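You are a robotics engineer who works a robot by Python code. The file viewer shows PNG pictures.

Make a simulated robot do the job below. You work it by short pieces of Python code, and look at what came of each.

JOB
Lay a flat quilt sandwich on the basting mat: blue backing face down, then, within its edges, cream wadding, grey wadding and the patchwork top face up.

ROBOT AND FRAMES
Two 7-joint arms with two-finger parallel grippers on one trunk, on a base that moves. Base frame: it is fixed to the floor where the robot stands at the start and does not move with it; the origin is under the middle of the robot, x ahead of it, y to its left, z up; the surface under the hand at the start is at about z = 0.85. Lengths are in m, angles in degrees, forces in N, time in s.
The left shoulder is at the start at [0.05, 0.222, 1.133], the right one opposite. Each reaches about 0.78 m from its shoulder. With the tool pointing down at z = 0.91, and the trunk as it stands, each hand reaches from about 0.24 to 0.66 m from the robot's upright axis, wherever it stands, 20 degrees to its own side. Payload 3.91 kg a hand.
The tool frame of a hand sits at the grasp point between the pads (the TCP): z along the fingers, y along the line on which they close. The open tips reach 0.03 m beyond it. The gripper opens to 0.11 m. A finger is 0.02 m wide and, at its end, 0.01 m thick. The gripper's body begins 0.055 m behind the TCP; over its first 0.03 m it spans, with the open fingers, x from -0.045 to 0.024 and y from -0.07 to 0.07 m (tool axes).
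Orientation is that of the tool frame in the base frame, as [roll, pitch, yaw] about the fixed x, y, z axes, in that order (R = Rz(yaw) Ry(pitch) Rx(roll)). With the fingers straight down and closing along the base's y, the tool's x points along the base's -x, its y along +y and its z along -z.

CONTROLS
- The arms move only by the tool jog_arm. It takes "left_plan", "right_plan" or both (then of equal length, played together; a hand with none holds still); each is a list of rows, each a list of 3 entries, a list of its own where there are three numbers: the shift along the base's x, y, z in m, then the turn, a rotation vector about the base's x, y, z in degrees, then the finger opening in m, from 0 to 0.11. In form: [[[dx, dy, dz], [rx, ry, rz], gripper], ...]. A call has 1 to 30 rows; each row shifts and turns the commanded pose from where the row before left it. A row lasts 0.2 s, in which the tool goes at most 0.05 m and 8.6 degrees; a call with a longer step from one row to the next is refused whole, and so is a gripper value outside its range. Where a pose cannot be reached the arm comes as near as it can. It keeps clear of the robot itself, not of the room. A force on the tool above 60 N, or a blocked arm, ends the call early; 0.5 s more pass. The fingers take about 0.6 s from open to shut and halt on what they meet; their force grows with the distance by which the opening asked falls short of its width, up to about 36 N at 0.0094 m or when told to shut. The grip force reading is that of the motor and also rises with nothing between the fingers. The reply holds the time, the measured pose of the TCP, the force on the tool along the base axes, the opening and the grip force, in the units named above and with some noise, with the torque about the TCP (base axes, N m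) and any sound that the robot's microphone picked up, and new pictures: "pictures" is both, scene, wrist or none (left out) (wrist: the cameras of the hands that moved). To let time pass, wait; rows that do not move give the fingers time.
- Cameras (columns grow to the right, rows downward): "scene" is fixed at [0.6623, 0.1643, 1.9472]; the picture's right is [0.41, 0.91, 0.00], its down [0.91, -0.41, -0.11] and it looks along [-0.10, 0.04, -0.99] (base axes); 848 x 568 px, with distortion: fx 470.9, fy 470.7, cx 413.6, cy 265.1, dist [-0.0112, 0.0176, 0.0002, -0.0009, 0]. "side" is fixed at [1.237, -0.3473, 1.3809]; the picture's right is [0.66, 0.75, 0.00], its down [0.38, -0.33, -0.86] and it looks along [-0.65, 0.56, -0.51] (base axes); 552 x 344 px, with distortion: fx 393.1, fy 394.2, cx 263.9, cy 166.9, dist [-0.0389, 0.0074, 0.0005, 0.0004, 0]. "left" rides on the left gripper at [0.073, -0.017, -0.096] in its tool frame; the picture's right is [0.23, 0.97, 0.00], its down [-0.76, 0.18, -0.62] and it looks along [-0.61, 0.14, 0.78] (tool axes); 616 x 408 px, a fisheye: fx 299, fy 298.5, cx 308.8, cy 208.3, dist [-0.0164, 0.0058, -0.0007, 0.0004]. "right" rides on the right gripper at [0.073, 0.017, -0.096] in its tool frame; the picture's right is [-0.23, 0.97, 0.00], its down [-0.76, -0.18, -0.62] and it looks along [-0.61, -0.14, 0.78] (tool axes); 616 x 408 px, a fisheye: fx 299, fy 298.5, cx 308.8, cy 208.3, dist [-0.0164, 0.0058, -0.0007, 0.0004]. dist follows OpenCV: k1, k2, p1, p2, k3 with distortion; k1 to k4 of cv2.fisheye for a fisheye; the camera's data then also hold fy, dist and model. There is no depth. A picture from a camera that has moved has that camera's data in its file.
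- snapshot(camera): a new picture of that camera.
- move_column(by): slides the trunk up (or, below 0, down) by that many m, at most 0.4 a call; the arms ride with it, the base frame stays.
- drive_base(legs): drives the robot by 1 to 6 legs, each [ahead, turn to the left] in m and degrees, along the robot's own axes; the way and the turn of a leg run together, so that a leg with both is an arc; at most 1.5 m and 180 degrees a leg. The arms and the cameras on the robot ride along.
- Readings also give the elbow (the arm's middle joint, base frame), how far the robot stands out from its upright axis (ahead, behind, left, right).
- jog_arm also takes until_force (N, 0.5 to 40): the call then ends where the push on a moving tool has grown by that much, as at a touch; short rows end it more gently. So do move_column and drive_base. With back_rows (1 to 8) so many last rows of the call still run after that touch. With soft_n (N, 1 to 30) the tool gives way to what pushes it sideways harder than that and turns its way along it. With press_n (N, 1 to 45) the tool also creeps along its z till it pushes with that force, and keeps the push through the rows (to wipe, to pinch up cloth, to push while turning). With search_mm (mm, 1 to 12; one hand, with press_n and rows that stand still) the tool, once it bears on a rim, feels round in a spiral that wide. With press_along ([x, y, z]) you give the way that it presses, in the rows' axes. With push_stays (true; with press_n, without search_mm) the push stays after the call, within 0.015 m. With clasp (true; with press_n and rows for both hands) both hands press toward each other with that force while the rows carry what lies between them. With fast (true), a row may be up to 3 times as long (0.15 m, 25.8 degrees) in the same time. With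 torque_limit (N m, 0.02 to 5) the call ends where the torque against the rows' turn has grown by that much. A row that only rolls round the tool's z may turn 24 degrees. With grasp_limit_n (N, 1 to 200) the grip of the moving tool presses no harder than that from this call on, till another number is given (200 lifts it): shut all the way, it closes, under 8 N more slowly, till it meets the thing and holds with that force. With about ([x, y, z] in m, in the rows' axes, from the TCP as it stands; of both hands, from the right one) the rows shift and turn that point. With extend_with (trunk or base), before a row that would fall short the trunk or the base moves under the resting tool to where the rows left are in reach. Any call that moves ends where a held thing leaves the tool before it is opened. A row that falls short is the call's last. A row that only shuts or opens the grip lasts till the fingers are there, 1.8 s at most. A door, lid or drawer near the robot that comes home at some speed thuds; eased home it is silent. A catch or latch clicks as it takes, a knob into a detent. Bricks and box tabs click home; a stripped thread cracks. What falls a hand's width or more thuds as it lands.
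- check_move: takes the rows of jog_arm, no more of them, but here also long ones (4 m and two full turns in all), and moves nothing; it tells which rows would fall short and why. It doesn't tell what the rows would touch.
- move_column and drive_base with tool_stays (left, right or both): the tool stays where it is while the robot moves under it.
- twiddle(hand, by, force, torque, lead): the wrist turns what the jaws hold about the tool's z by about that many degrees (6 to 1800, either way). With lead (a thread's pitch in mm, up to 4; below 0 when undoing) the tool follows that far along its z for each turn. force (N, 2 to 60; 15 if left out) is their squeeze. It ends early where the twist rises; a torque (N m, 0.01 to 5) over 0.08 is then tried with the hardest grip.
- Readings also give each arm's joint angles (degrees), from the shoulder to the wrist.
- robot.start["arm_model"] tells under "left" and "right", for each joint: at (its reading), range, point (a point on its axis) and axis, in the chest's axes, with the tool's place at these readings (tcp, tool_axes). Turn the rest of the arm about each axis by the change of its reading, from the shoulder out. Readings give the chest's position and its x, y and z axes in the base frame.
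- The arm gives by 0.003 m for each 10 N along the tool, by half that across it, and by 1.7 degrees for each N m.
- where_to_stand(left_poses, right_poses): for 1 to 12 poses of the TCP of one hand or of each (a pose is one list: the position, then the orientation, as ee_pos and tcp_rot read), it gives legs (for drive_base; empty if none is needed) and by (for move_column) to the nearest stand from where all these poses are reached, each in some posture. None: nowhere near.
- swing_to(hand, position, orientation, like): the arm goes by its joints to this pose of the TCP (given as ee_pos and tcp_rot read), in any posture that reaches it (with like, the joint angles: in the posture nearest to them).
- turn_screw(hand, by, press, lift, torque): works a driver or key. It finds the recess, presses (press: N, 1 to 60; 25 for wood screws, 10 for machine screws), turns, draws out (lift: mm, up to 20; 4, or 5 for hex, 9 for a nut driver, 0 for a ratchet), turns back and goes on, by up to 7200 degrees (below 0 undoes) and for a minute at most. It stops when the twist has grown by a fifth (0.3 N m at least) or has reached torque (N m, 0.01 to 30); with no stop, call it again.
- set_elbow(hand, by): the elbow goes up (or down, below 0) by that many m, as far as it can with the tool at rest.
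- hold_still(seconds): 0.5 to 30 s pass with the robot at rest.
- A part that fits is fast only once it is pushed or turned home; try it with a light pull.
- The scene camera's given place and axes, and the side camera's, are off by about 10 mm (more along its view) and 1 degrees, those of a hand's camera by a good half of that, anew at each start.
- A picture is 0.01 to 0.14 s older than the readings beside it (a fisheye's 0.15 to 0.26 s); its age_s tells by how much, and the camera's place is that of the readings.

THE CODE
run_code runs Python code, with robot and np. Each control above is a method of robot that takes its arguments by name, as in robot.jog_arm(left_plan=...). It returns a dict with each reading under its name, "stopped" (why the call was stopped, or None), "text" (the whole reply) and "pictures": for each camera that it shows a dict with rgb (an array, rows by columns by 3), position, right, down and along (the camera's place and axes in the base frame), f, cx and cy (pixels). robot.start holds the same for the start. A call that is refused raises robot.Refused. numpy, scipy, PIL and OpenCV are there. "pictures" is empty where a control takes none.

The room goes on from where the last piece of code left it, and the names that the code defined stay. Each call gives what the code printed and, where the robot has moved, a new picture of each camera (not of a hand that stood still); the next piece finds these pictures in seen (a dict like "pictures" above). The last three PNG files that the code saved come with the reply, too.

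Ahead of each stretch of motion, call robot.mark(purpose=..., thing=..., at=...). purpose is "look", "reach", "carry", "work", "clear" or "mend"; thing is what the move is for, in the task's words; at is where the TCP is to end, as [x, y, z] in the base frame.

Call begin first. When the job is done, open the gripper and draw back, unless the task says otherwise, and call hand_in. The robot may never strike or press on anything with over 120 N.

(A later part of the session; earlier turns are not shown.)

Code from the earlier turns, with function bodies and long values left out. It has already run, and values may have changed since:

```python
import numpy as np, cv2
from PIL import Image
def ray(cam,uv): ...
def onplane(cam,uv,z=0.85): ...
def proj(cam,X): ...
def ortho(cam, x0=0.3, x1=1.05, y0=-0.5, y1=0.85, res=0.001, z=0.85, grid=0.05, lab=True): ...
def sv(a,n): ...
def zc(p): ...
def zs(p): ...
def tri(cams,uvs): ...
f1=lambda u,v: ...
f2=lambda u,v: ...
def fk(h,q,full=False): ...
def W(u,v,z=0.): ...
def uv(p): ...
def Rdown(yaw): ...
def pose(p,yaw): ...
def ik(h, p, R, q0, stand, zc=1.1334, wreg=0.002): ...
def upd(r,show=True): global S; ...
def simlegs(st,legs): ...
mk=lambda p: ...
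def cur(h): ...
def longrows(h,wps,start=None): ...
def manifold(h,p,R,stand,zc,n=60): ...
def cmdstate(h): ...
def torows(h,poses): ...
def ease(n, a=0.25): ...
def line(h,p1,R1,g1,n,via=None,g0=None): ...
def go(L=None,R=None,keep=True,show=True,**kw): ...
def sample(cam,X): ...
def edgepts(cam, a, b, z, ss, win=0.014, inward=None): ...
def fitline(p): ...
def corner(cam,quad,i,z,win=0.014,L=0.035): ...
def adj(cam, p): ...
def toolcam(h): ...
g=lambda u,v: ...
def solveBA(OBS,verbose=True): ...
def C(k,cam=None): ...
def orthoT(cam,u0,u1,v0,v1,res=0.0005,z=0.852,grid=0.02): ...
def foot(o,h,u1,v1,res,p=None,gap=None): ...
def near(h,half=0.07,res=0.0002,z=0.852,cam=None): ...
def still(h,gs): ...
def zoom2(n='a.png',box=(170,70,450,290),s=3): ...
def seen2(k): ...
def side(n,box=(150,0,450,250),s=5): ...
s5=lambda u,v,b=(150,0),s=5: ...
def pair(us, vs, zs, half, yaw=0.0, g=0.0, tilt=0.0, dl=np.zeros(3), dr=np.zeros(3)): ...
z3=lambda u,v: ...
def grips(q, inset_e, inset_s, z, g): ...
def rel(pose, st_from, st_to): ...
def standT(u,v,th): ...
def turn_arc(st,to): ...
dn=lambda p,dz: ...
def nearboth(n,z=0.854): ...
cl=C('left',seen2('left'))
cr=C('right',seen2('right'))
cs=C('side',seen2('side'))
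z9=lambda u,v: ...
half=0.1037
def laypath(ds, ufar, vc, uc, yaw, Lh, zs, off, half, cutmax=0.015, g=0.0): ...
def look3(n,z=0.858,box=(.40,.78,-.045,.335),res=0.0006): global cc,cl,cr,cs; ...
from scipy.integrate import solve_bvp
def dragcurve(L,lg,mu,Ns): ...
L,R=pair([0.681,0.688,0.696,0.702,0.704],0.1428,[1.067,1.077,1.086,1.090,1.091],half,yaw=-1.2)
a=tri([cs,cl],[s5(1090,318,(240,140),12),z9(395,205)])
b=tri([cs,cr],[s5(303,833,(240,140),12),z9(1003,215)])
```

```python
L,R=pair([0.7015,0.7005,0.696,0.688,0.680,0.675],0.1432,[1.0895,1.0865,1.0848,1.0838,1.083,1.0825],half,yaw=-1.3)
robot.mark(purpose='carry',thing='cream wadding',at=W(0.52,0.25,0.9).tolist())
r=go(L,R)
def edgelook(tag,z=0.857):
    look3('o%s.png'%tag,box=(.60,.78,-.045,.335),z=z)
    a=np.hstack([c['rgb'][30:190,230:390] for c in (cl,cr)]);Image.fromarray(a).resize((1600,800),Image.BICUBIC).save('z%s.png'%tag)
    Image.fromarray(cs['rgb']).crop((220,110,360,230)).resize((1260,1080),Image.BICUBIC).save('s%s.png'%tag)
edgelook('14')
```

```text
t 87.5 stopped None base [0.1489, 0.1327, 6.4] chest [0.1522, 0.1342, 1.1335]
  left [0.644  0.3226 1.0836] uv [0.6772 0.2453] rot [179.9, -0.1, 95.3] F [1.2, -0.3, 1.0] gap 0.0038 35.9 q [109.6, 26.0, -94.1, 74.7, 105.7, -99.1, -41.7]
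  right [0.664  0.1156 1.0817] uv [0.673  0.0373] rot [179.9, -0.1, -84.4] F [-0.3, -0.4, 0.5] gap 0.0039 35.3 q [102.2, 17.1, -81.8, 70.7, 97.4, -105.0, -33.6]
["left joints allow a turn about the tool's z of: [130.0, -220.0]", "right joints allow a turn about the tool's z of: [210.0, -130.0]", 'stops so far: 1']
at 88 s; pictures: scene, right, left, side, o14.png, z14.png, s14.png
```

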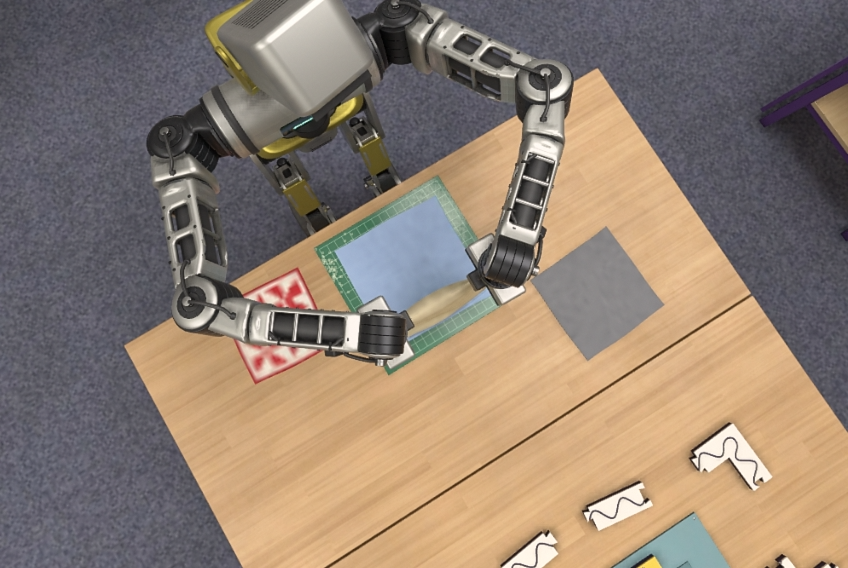

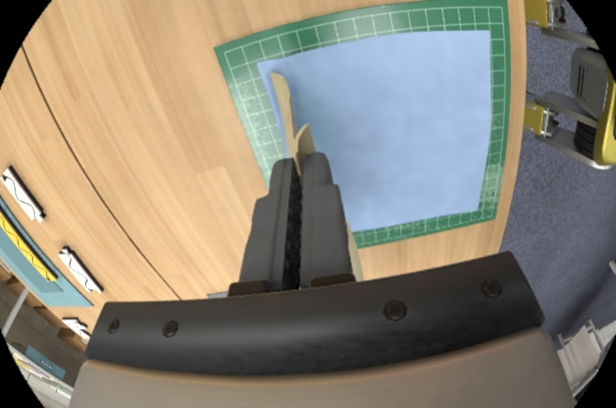

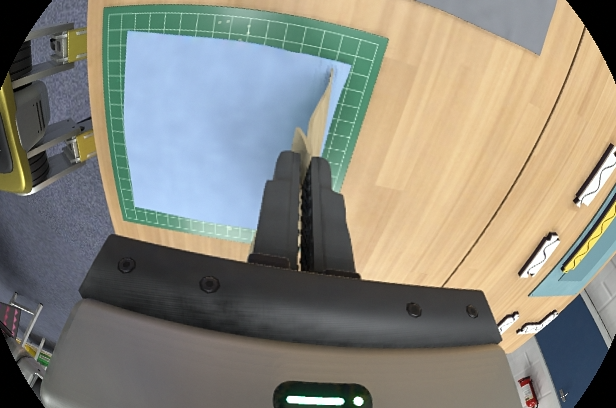

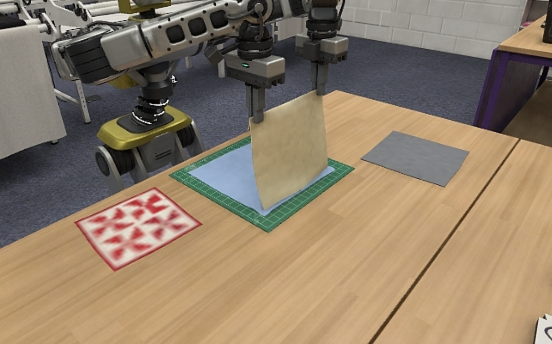

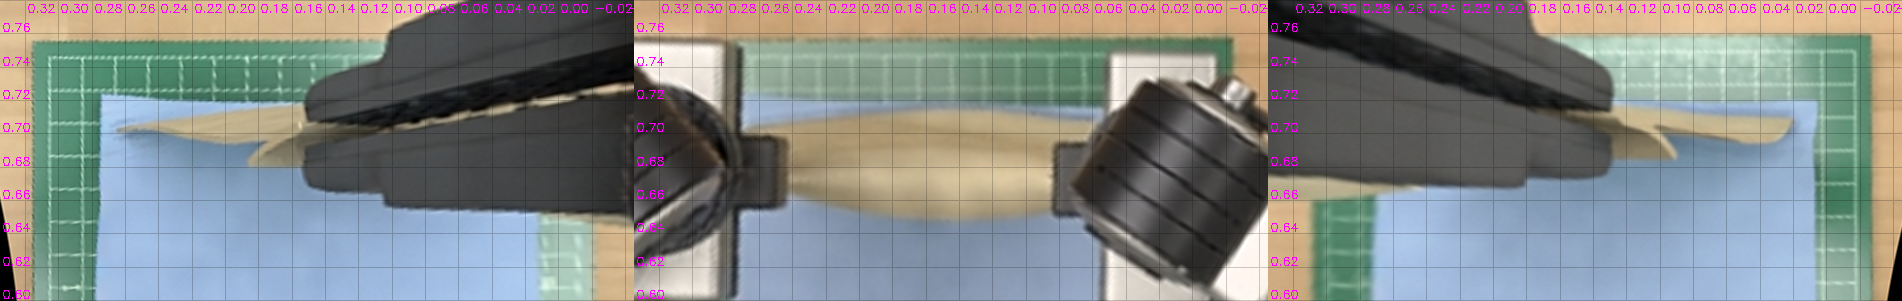

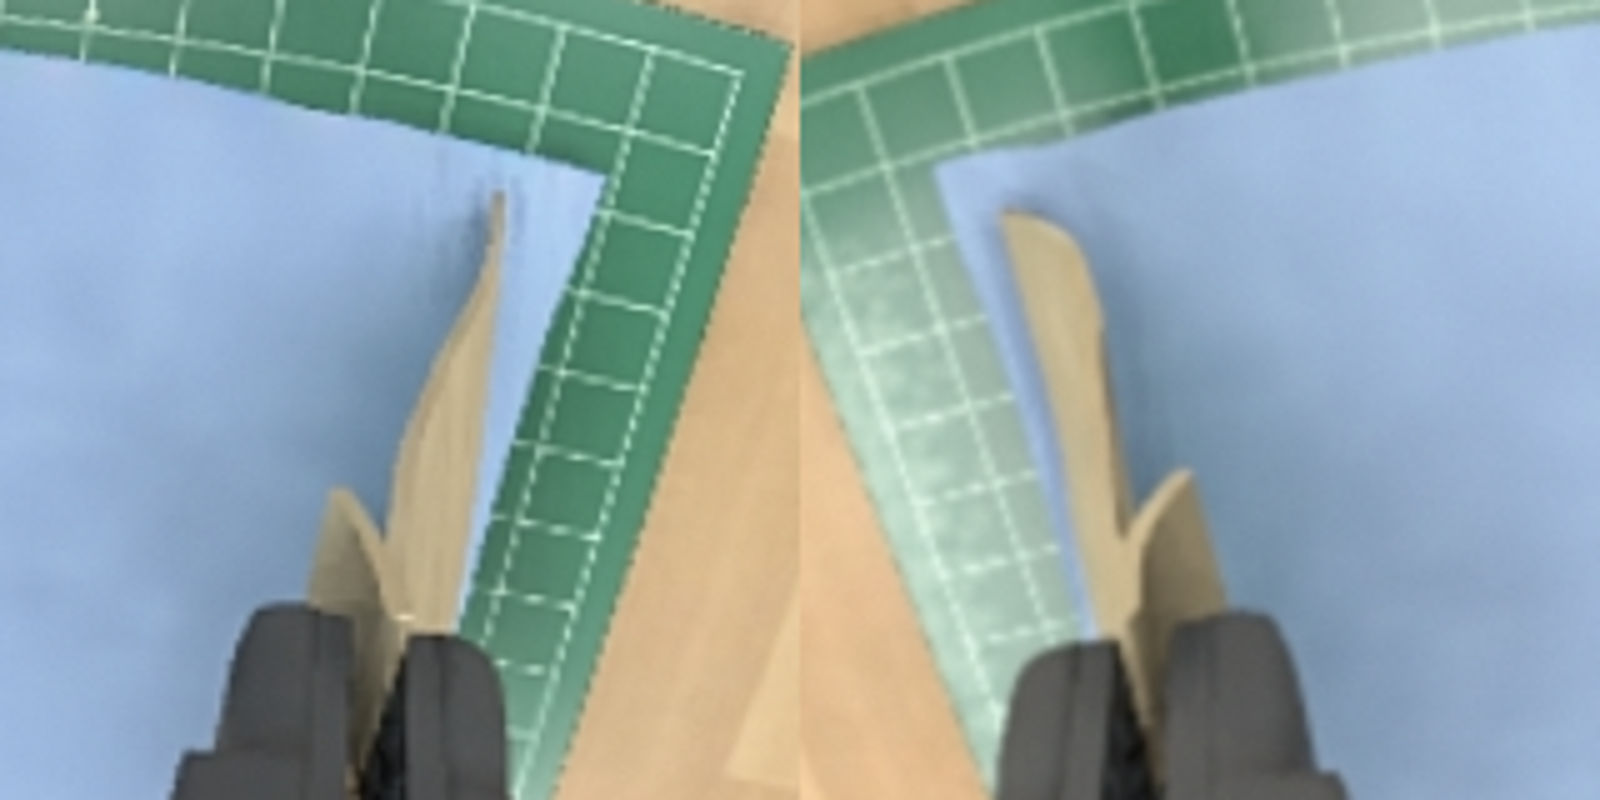

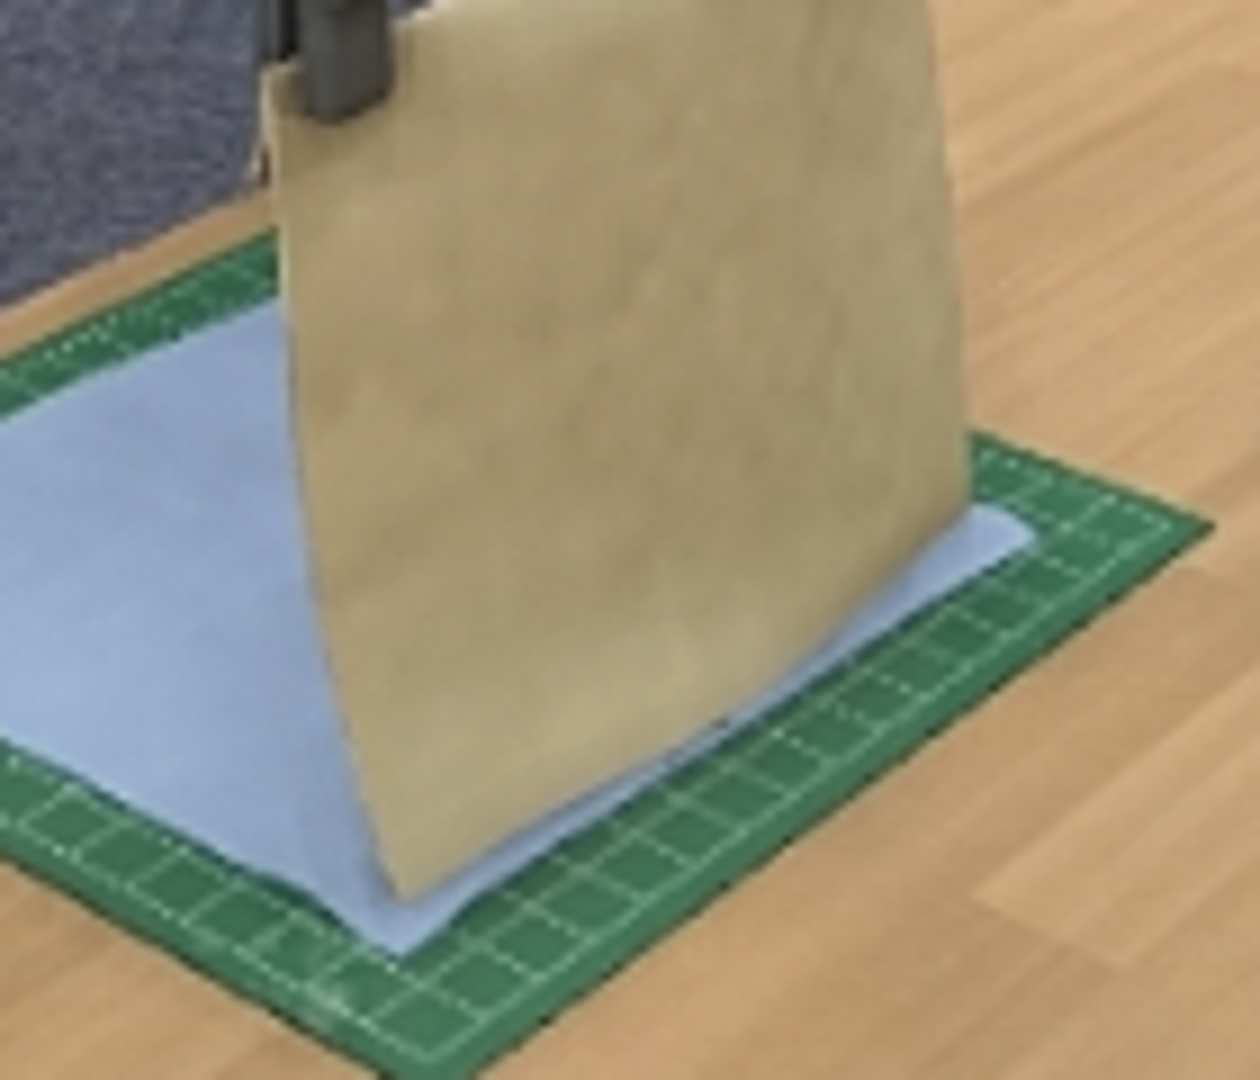

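```python
L,R=pair([0.671,0.666,0.661,0.658],0.1438,[1.0815,1.0795,1.077,1.075],half,yaw=-1.1)
r=go(L,R)
edgelook('15')
```

```text
t 89.3 stopped None base [0.1489, 0.1327, 6.4] chest [0.1522, 0.1342, 1.1338]
  left [0.6259 0.3209 1.0745] uv [0.6591 0.2457] rot [179.9, 0.0, 95.4] F [-0.1, -0.2, -0.3] gap 0.0038 35.6 q [109.2, 28.8, -93.8, 81.2, 105.7, -98.0, -38.0]
  right [0.6463 0.1165 1.073 ] uv [0.6555 0.0403] rot [179.9, -0.1, -84.4] F [-1.1, -0.1, 0.5] gap 0.0039 35.2 q [102.0, 19.5, -82.9, 77.0, 98.8, -103.4, -29.8]
["left joints allow a turn about the tool's z of: [130.0, -230.0]", "right joints allow a turn about the tool's z of: [200.0, -140.0]", 'stops so far: 1']
at 89 s; pictures: scene, right, left, side, o15.png, z15.png, s15.png
```

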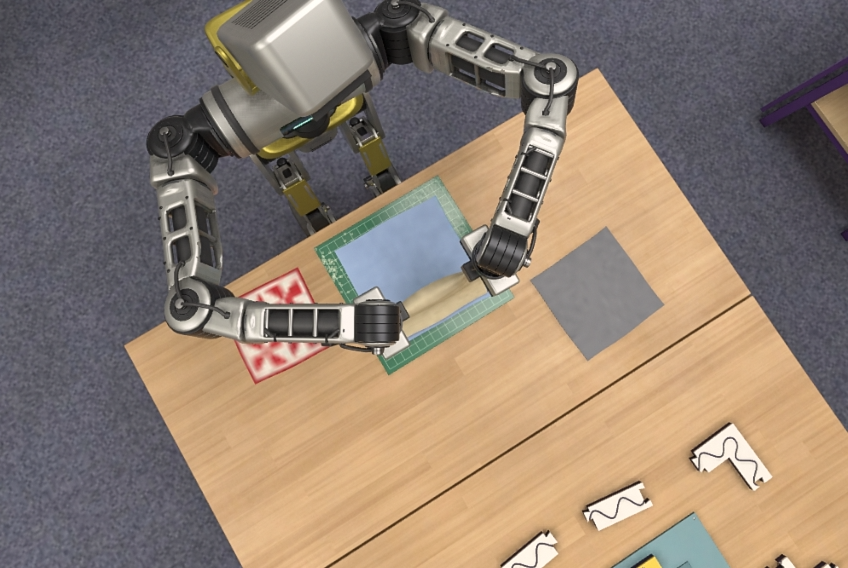

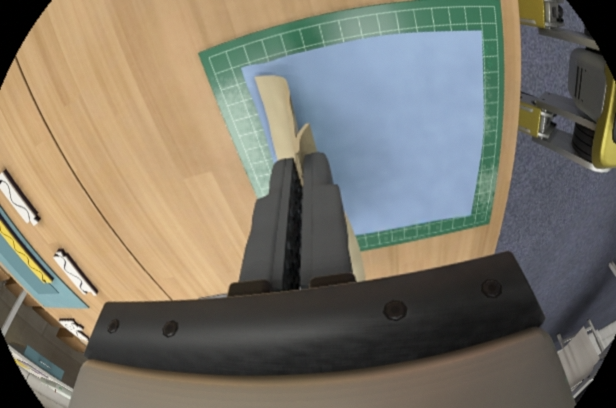

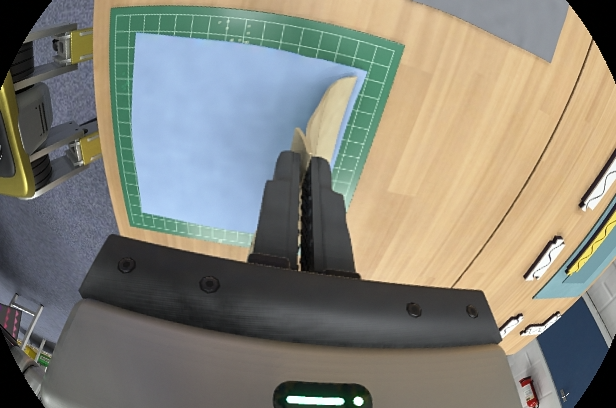

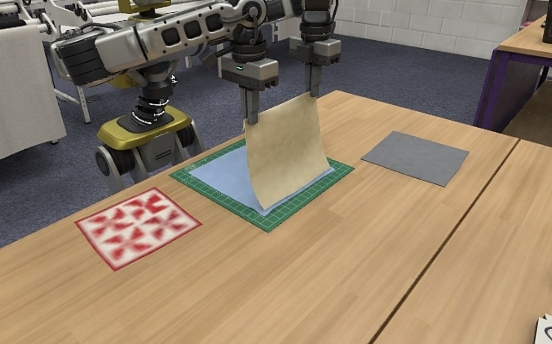

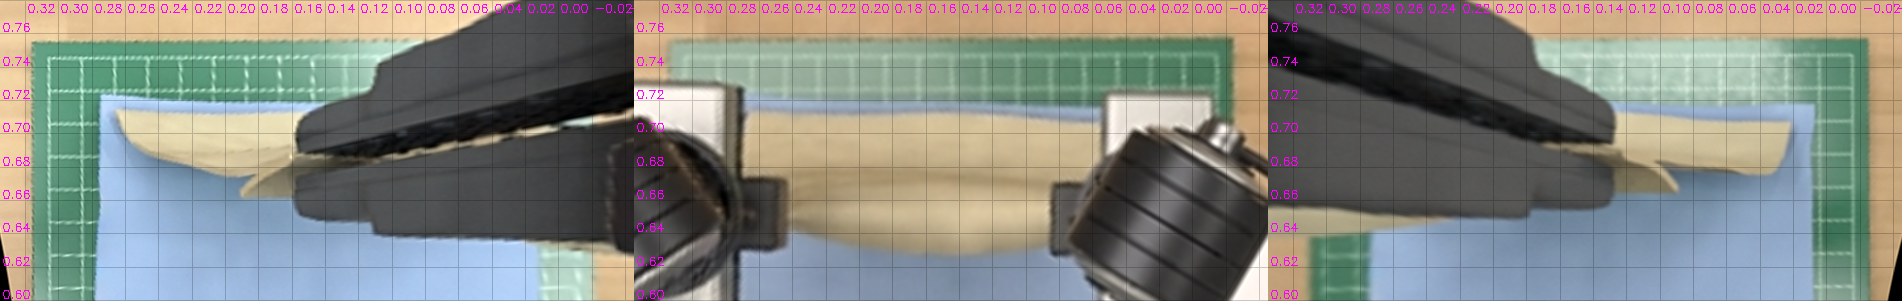

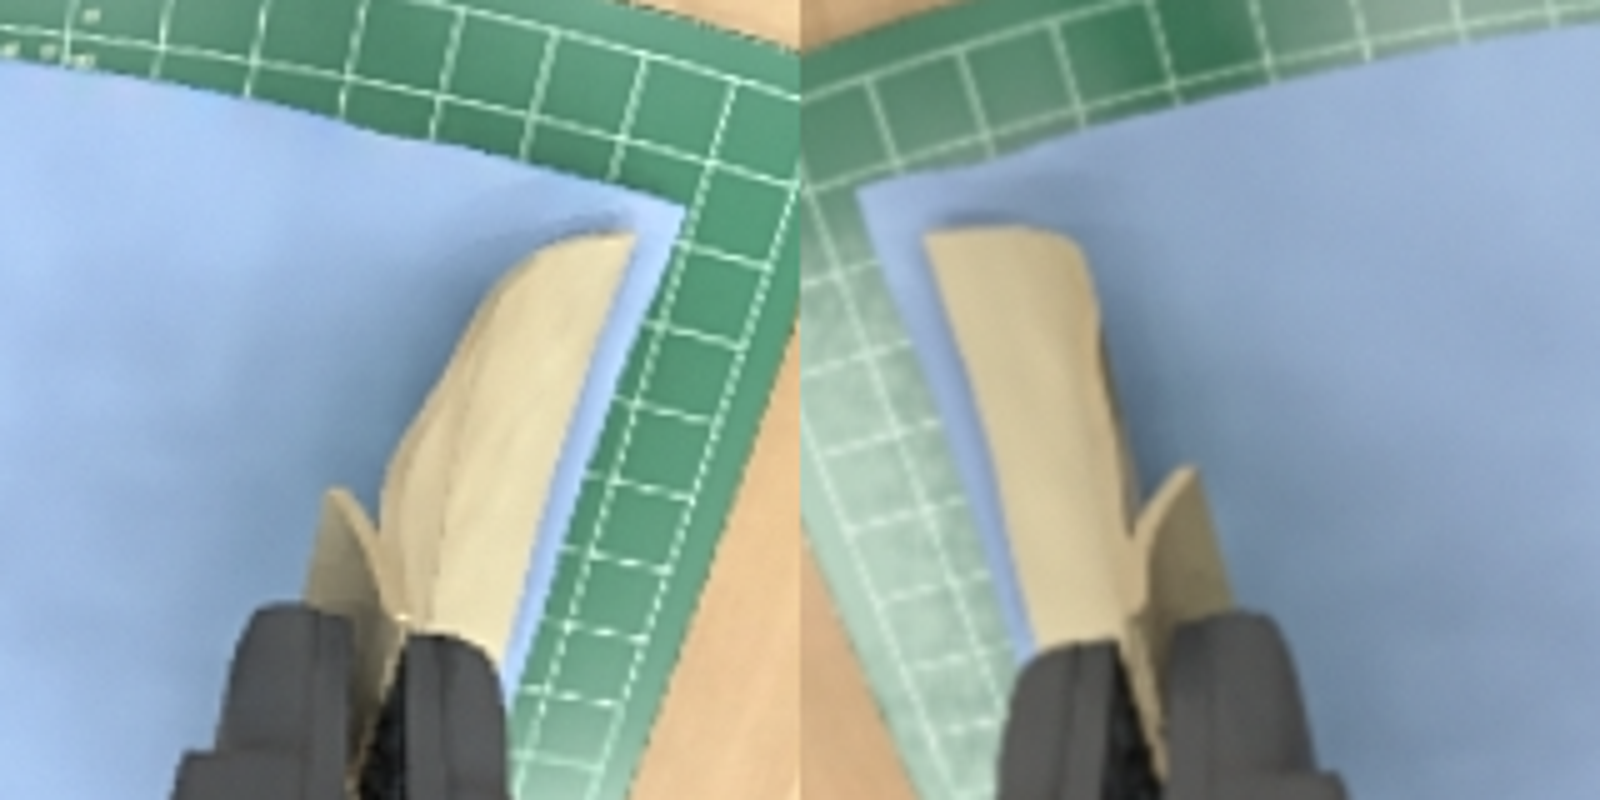

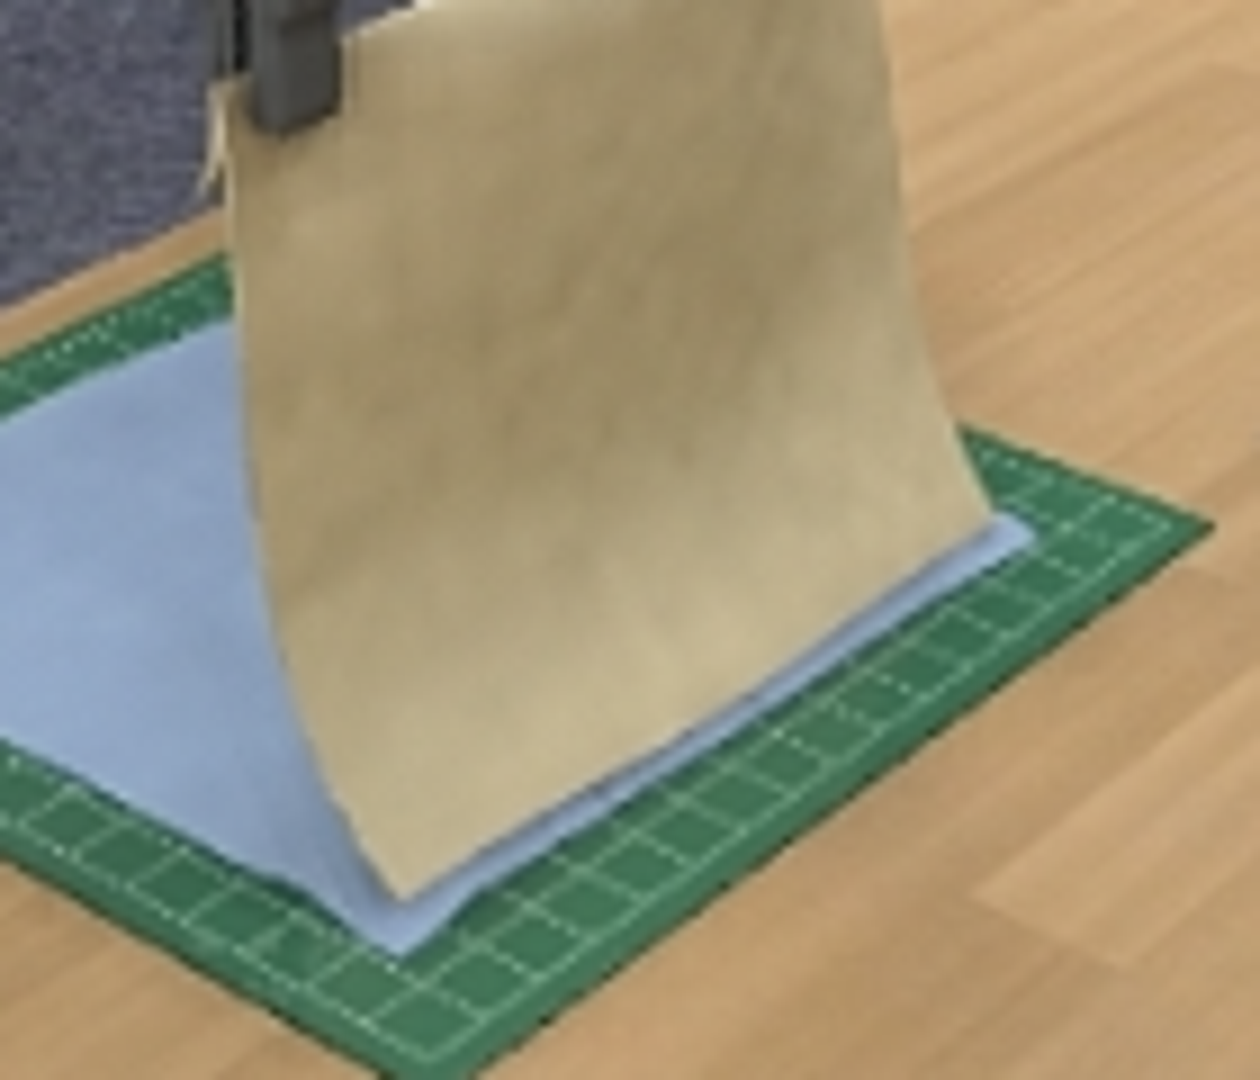

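```python
def rest(ufar,vc,uc,yaw,Lh,zs,half,ds,cutmax=0.039,k=0.55):
    ds=np.array(ds,float);h=Lh-ds;a=k*h;cut=(cutmax**-4+a**-4)**-0.25
    u=ufar-ds-cut
    return pair(u,vc+np.tan(np.radians(yaw))*(u-uc),zs+h+0.03,half,yaw=yaw)
L0,R0=pair([0.652,0.642],[0.1439,0.1441],[1.069,1.0575],half,yaw=-1.2)
L,R=rest(0.708,0.1455,0.585,-1.3,0.197,0.856,half,[0.04,0.057,0.076,0.096,0.116,0.135,0.151,0.164,0.173,0.179,0.181])
for a,b in zip(L,R): print(uv((a[0]+b[0])/2),a[0][2])
r=go(L0+L,R0+R)
look3('o16.png');side('s16.png',(160,100,360,240),7);zoom2('z16.png',(150,40,470,290),3)
```

```text
[0.6294 0.1445] 1.043
[0.6126 0.1449] 1.026
[0.5941 0.1453] 1.007
[0.5751 0.1457] 0.987
[0.5573 0.1461] 0.967
[0.5426 0.1465] 0.948
[0.5327 0.1467] 0.932
[0.5261 0.1468] 0.919
[0.5218 0.1469] 0.91
[0.5191 0.147 ] 0.904
[0.5182 0.147 ] 0.902
t 92.5 stopped None base [0.1489, 0.1327, 6.4] chest [0.1519, 0.1347, 1.1362]
  left [0.4878 0.3092 0.9009] uv [0.5205 0.2502] rot [-180.0, -0.1, 95.3] F [-0.1, -0.6, 0.6] gap 0.0038 36.0 q [95.3, 42.3, -105.4, 122.1, 87.0, -78.1, -11.4]
  right [0.5075 0.1024 0.9013] uv [0.516  0.0425] rot [179.9, -0.1, -84.4] F [-1.2, 0.4, -0.4] gap 0.0039 35.9 q [84.1, 30.7, -92.7, 117.2, 83.0, -87.4, -2.3]
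["left joints allow a turn about the tool's z of: [160.0, -180.0]", "right joints allow a turn about the tool's z of: [170.0, -170.0]", 'stops so far: 1']
at 93 s; pictures: scene, right, left, side, o16.png, s16.png, z16.png
```

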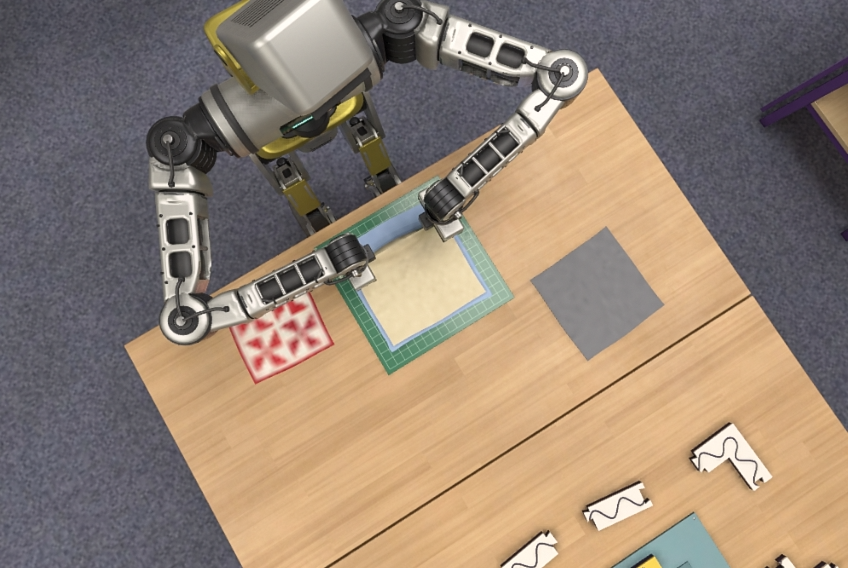

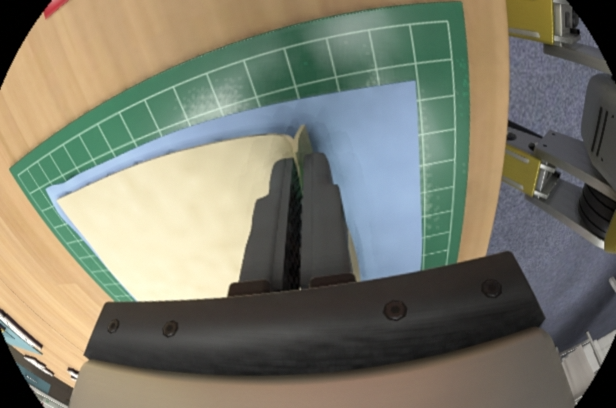

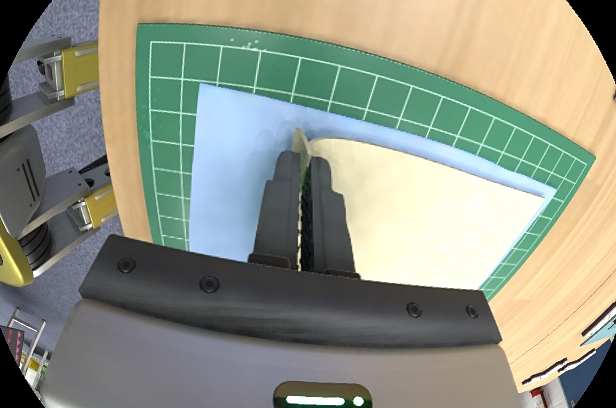

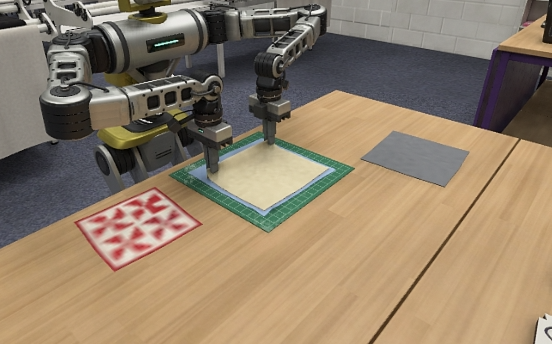

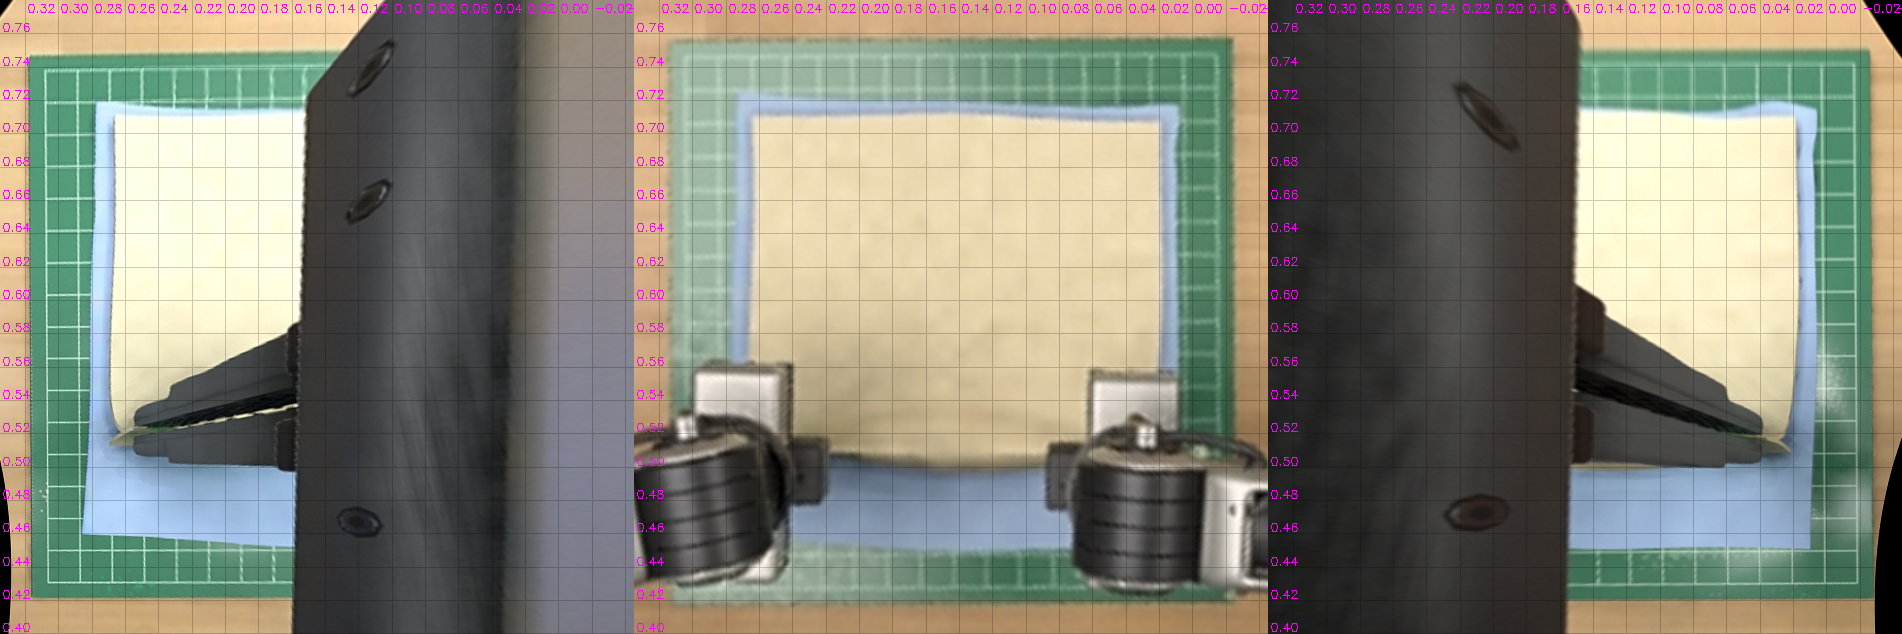

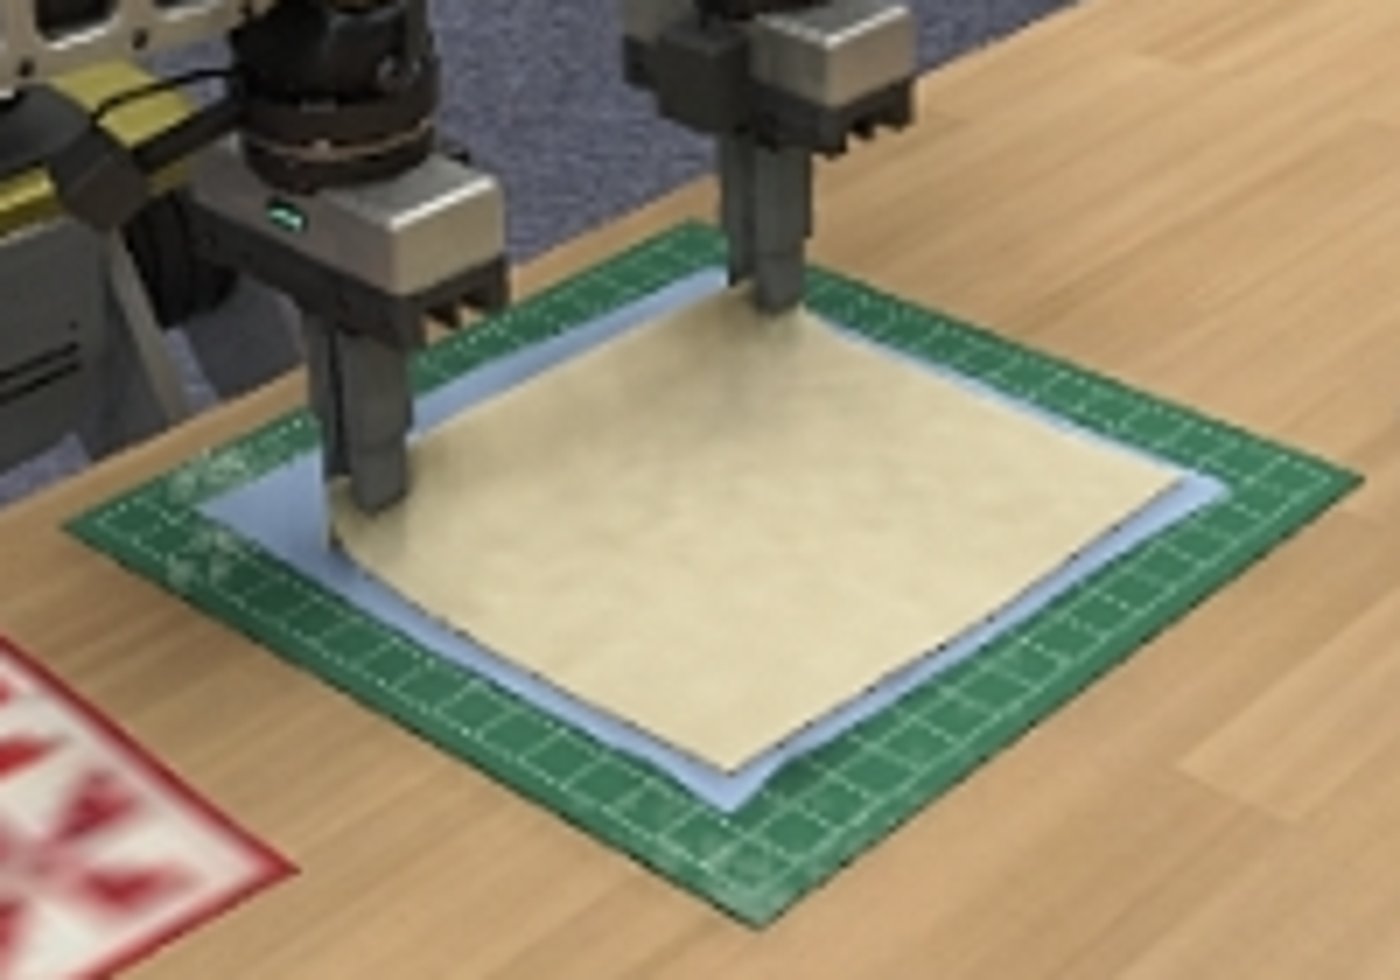

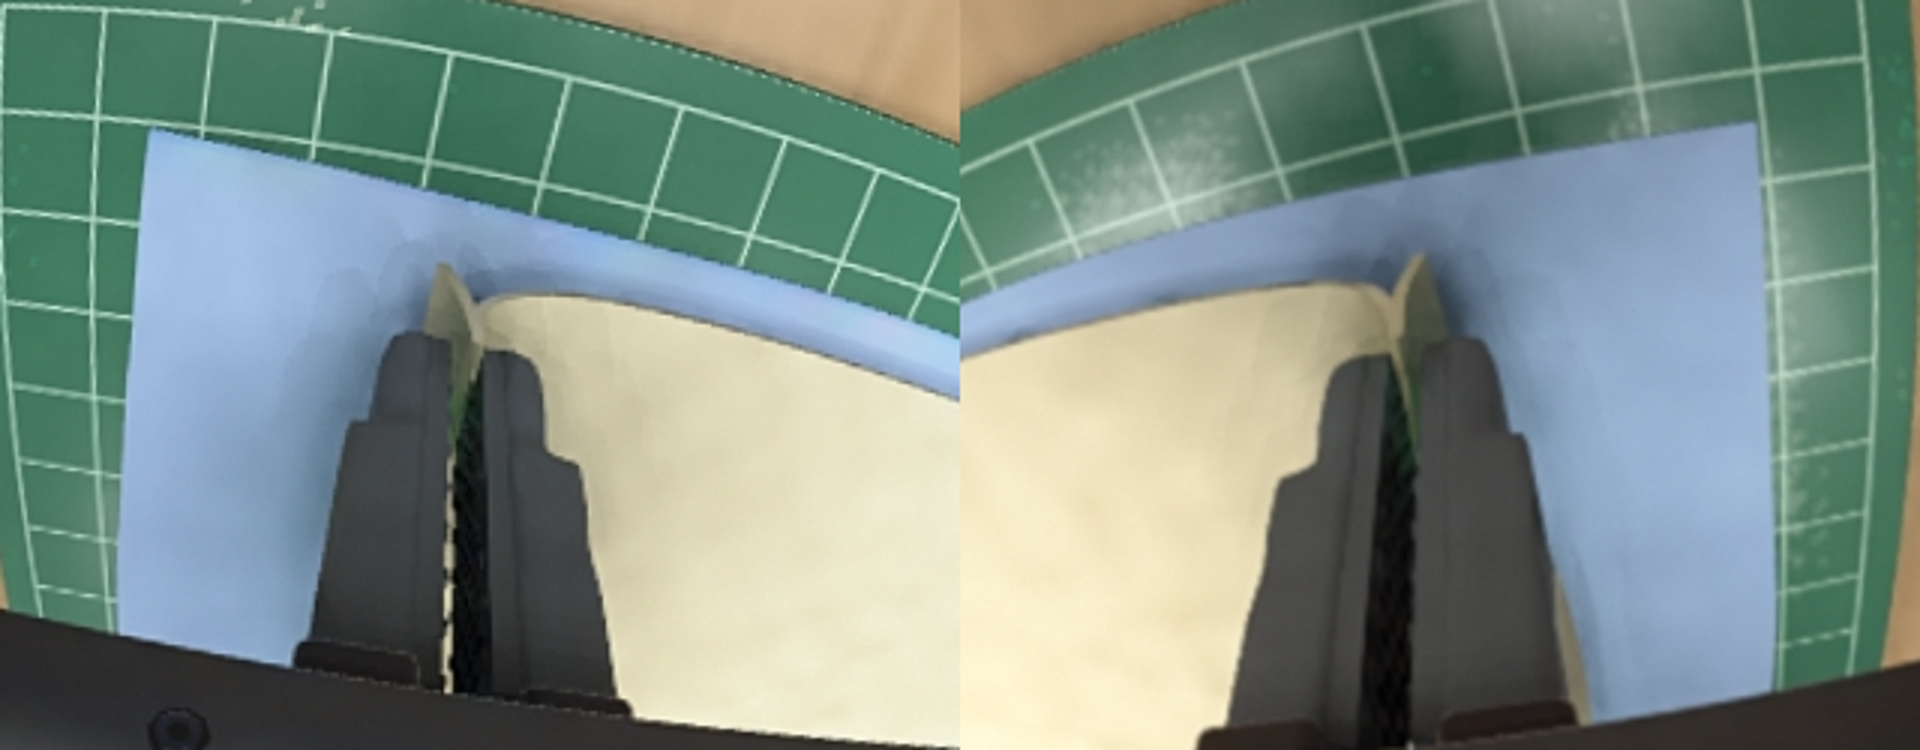

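```python
L,R=pair([0.5215,0.519,0.508,0.496,0.492],0.147,[0.911,0.913,0.914,0.915,0.915],half,yaw=-1.3,g=[0,0.02,0.05,0.07,0.07])
robot.mark(purpose='clear',thing='cream wadding',at=L[-1][0].tolist())
r=go(L,R)
look3('o17.png');side('s17.png',(160,100,360,240),7);zoom2('z17.png',(150,40,470,290),3)
```

```text
t 94.1 stopped None base [0.1489, 0.1327, 6.4] chest [0.1519, 0.1347, 1.1362]
  left [0.4613 0.3061 0.915 ] uv [0.4939 0.2502] rot [179.8, -0.2, 95.2] F [-0.6, 0.0, -0.2] gap 0.0699 0.1 q [96.7, 44.0, -104.1, 128.2, 87.7, -79.8, -7.3]
  right [0.4814 0.0998 0.9161] uv [0.4898 0.043 ] rot [179.9, -0.1, -84.5] F [0.1, 0.8, 0.3] gap 0.07 0.0 q [85.0, 31.2, -91.4, 122.9, 84.3, -89.1, 2.8]
["left joints allow a turn about the tool's z of: [160.0, -180.0]", "right joints allow a turn about the tool's z of: [170.0, -170.0]", 'stops so far: 1']
at 94 s; pictures: scene, right, left, side, o17.png, s17.png, z17.png
```

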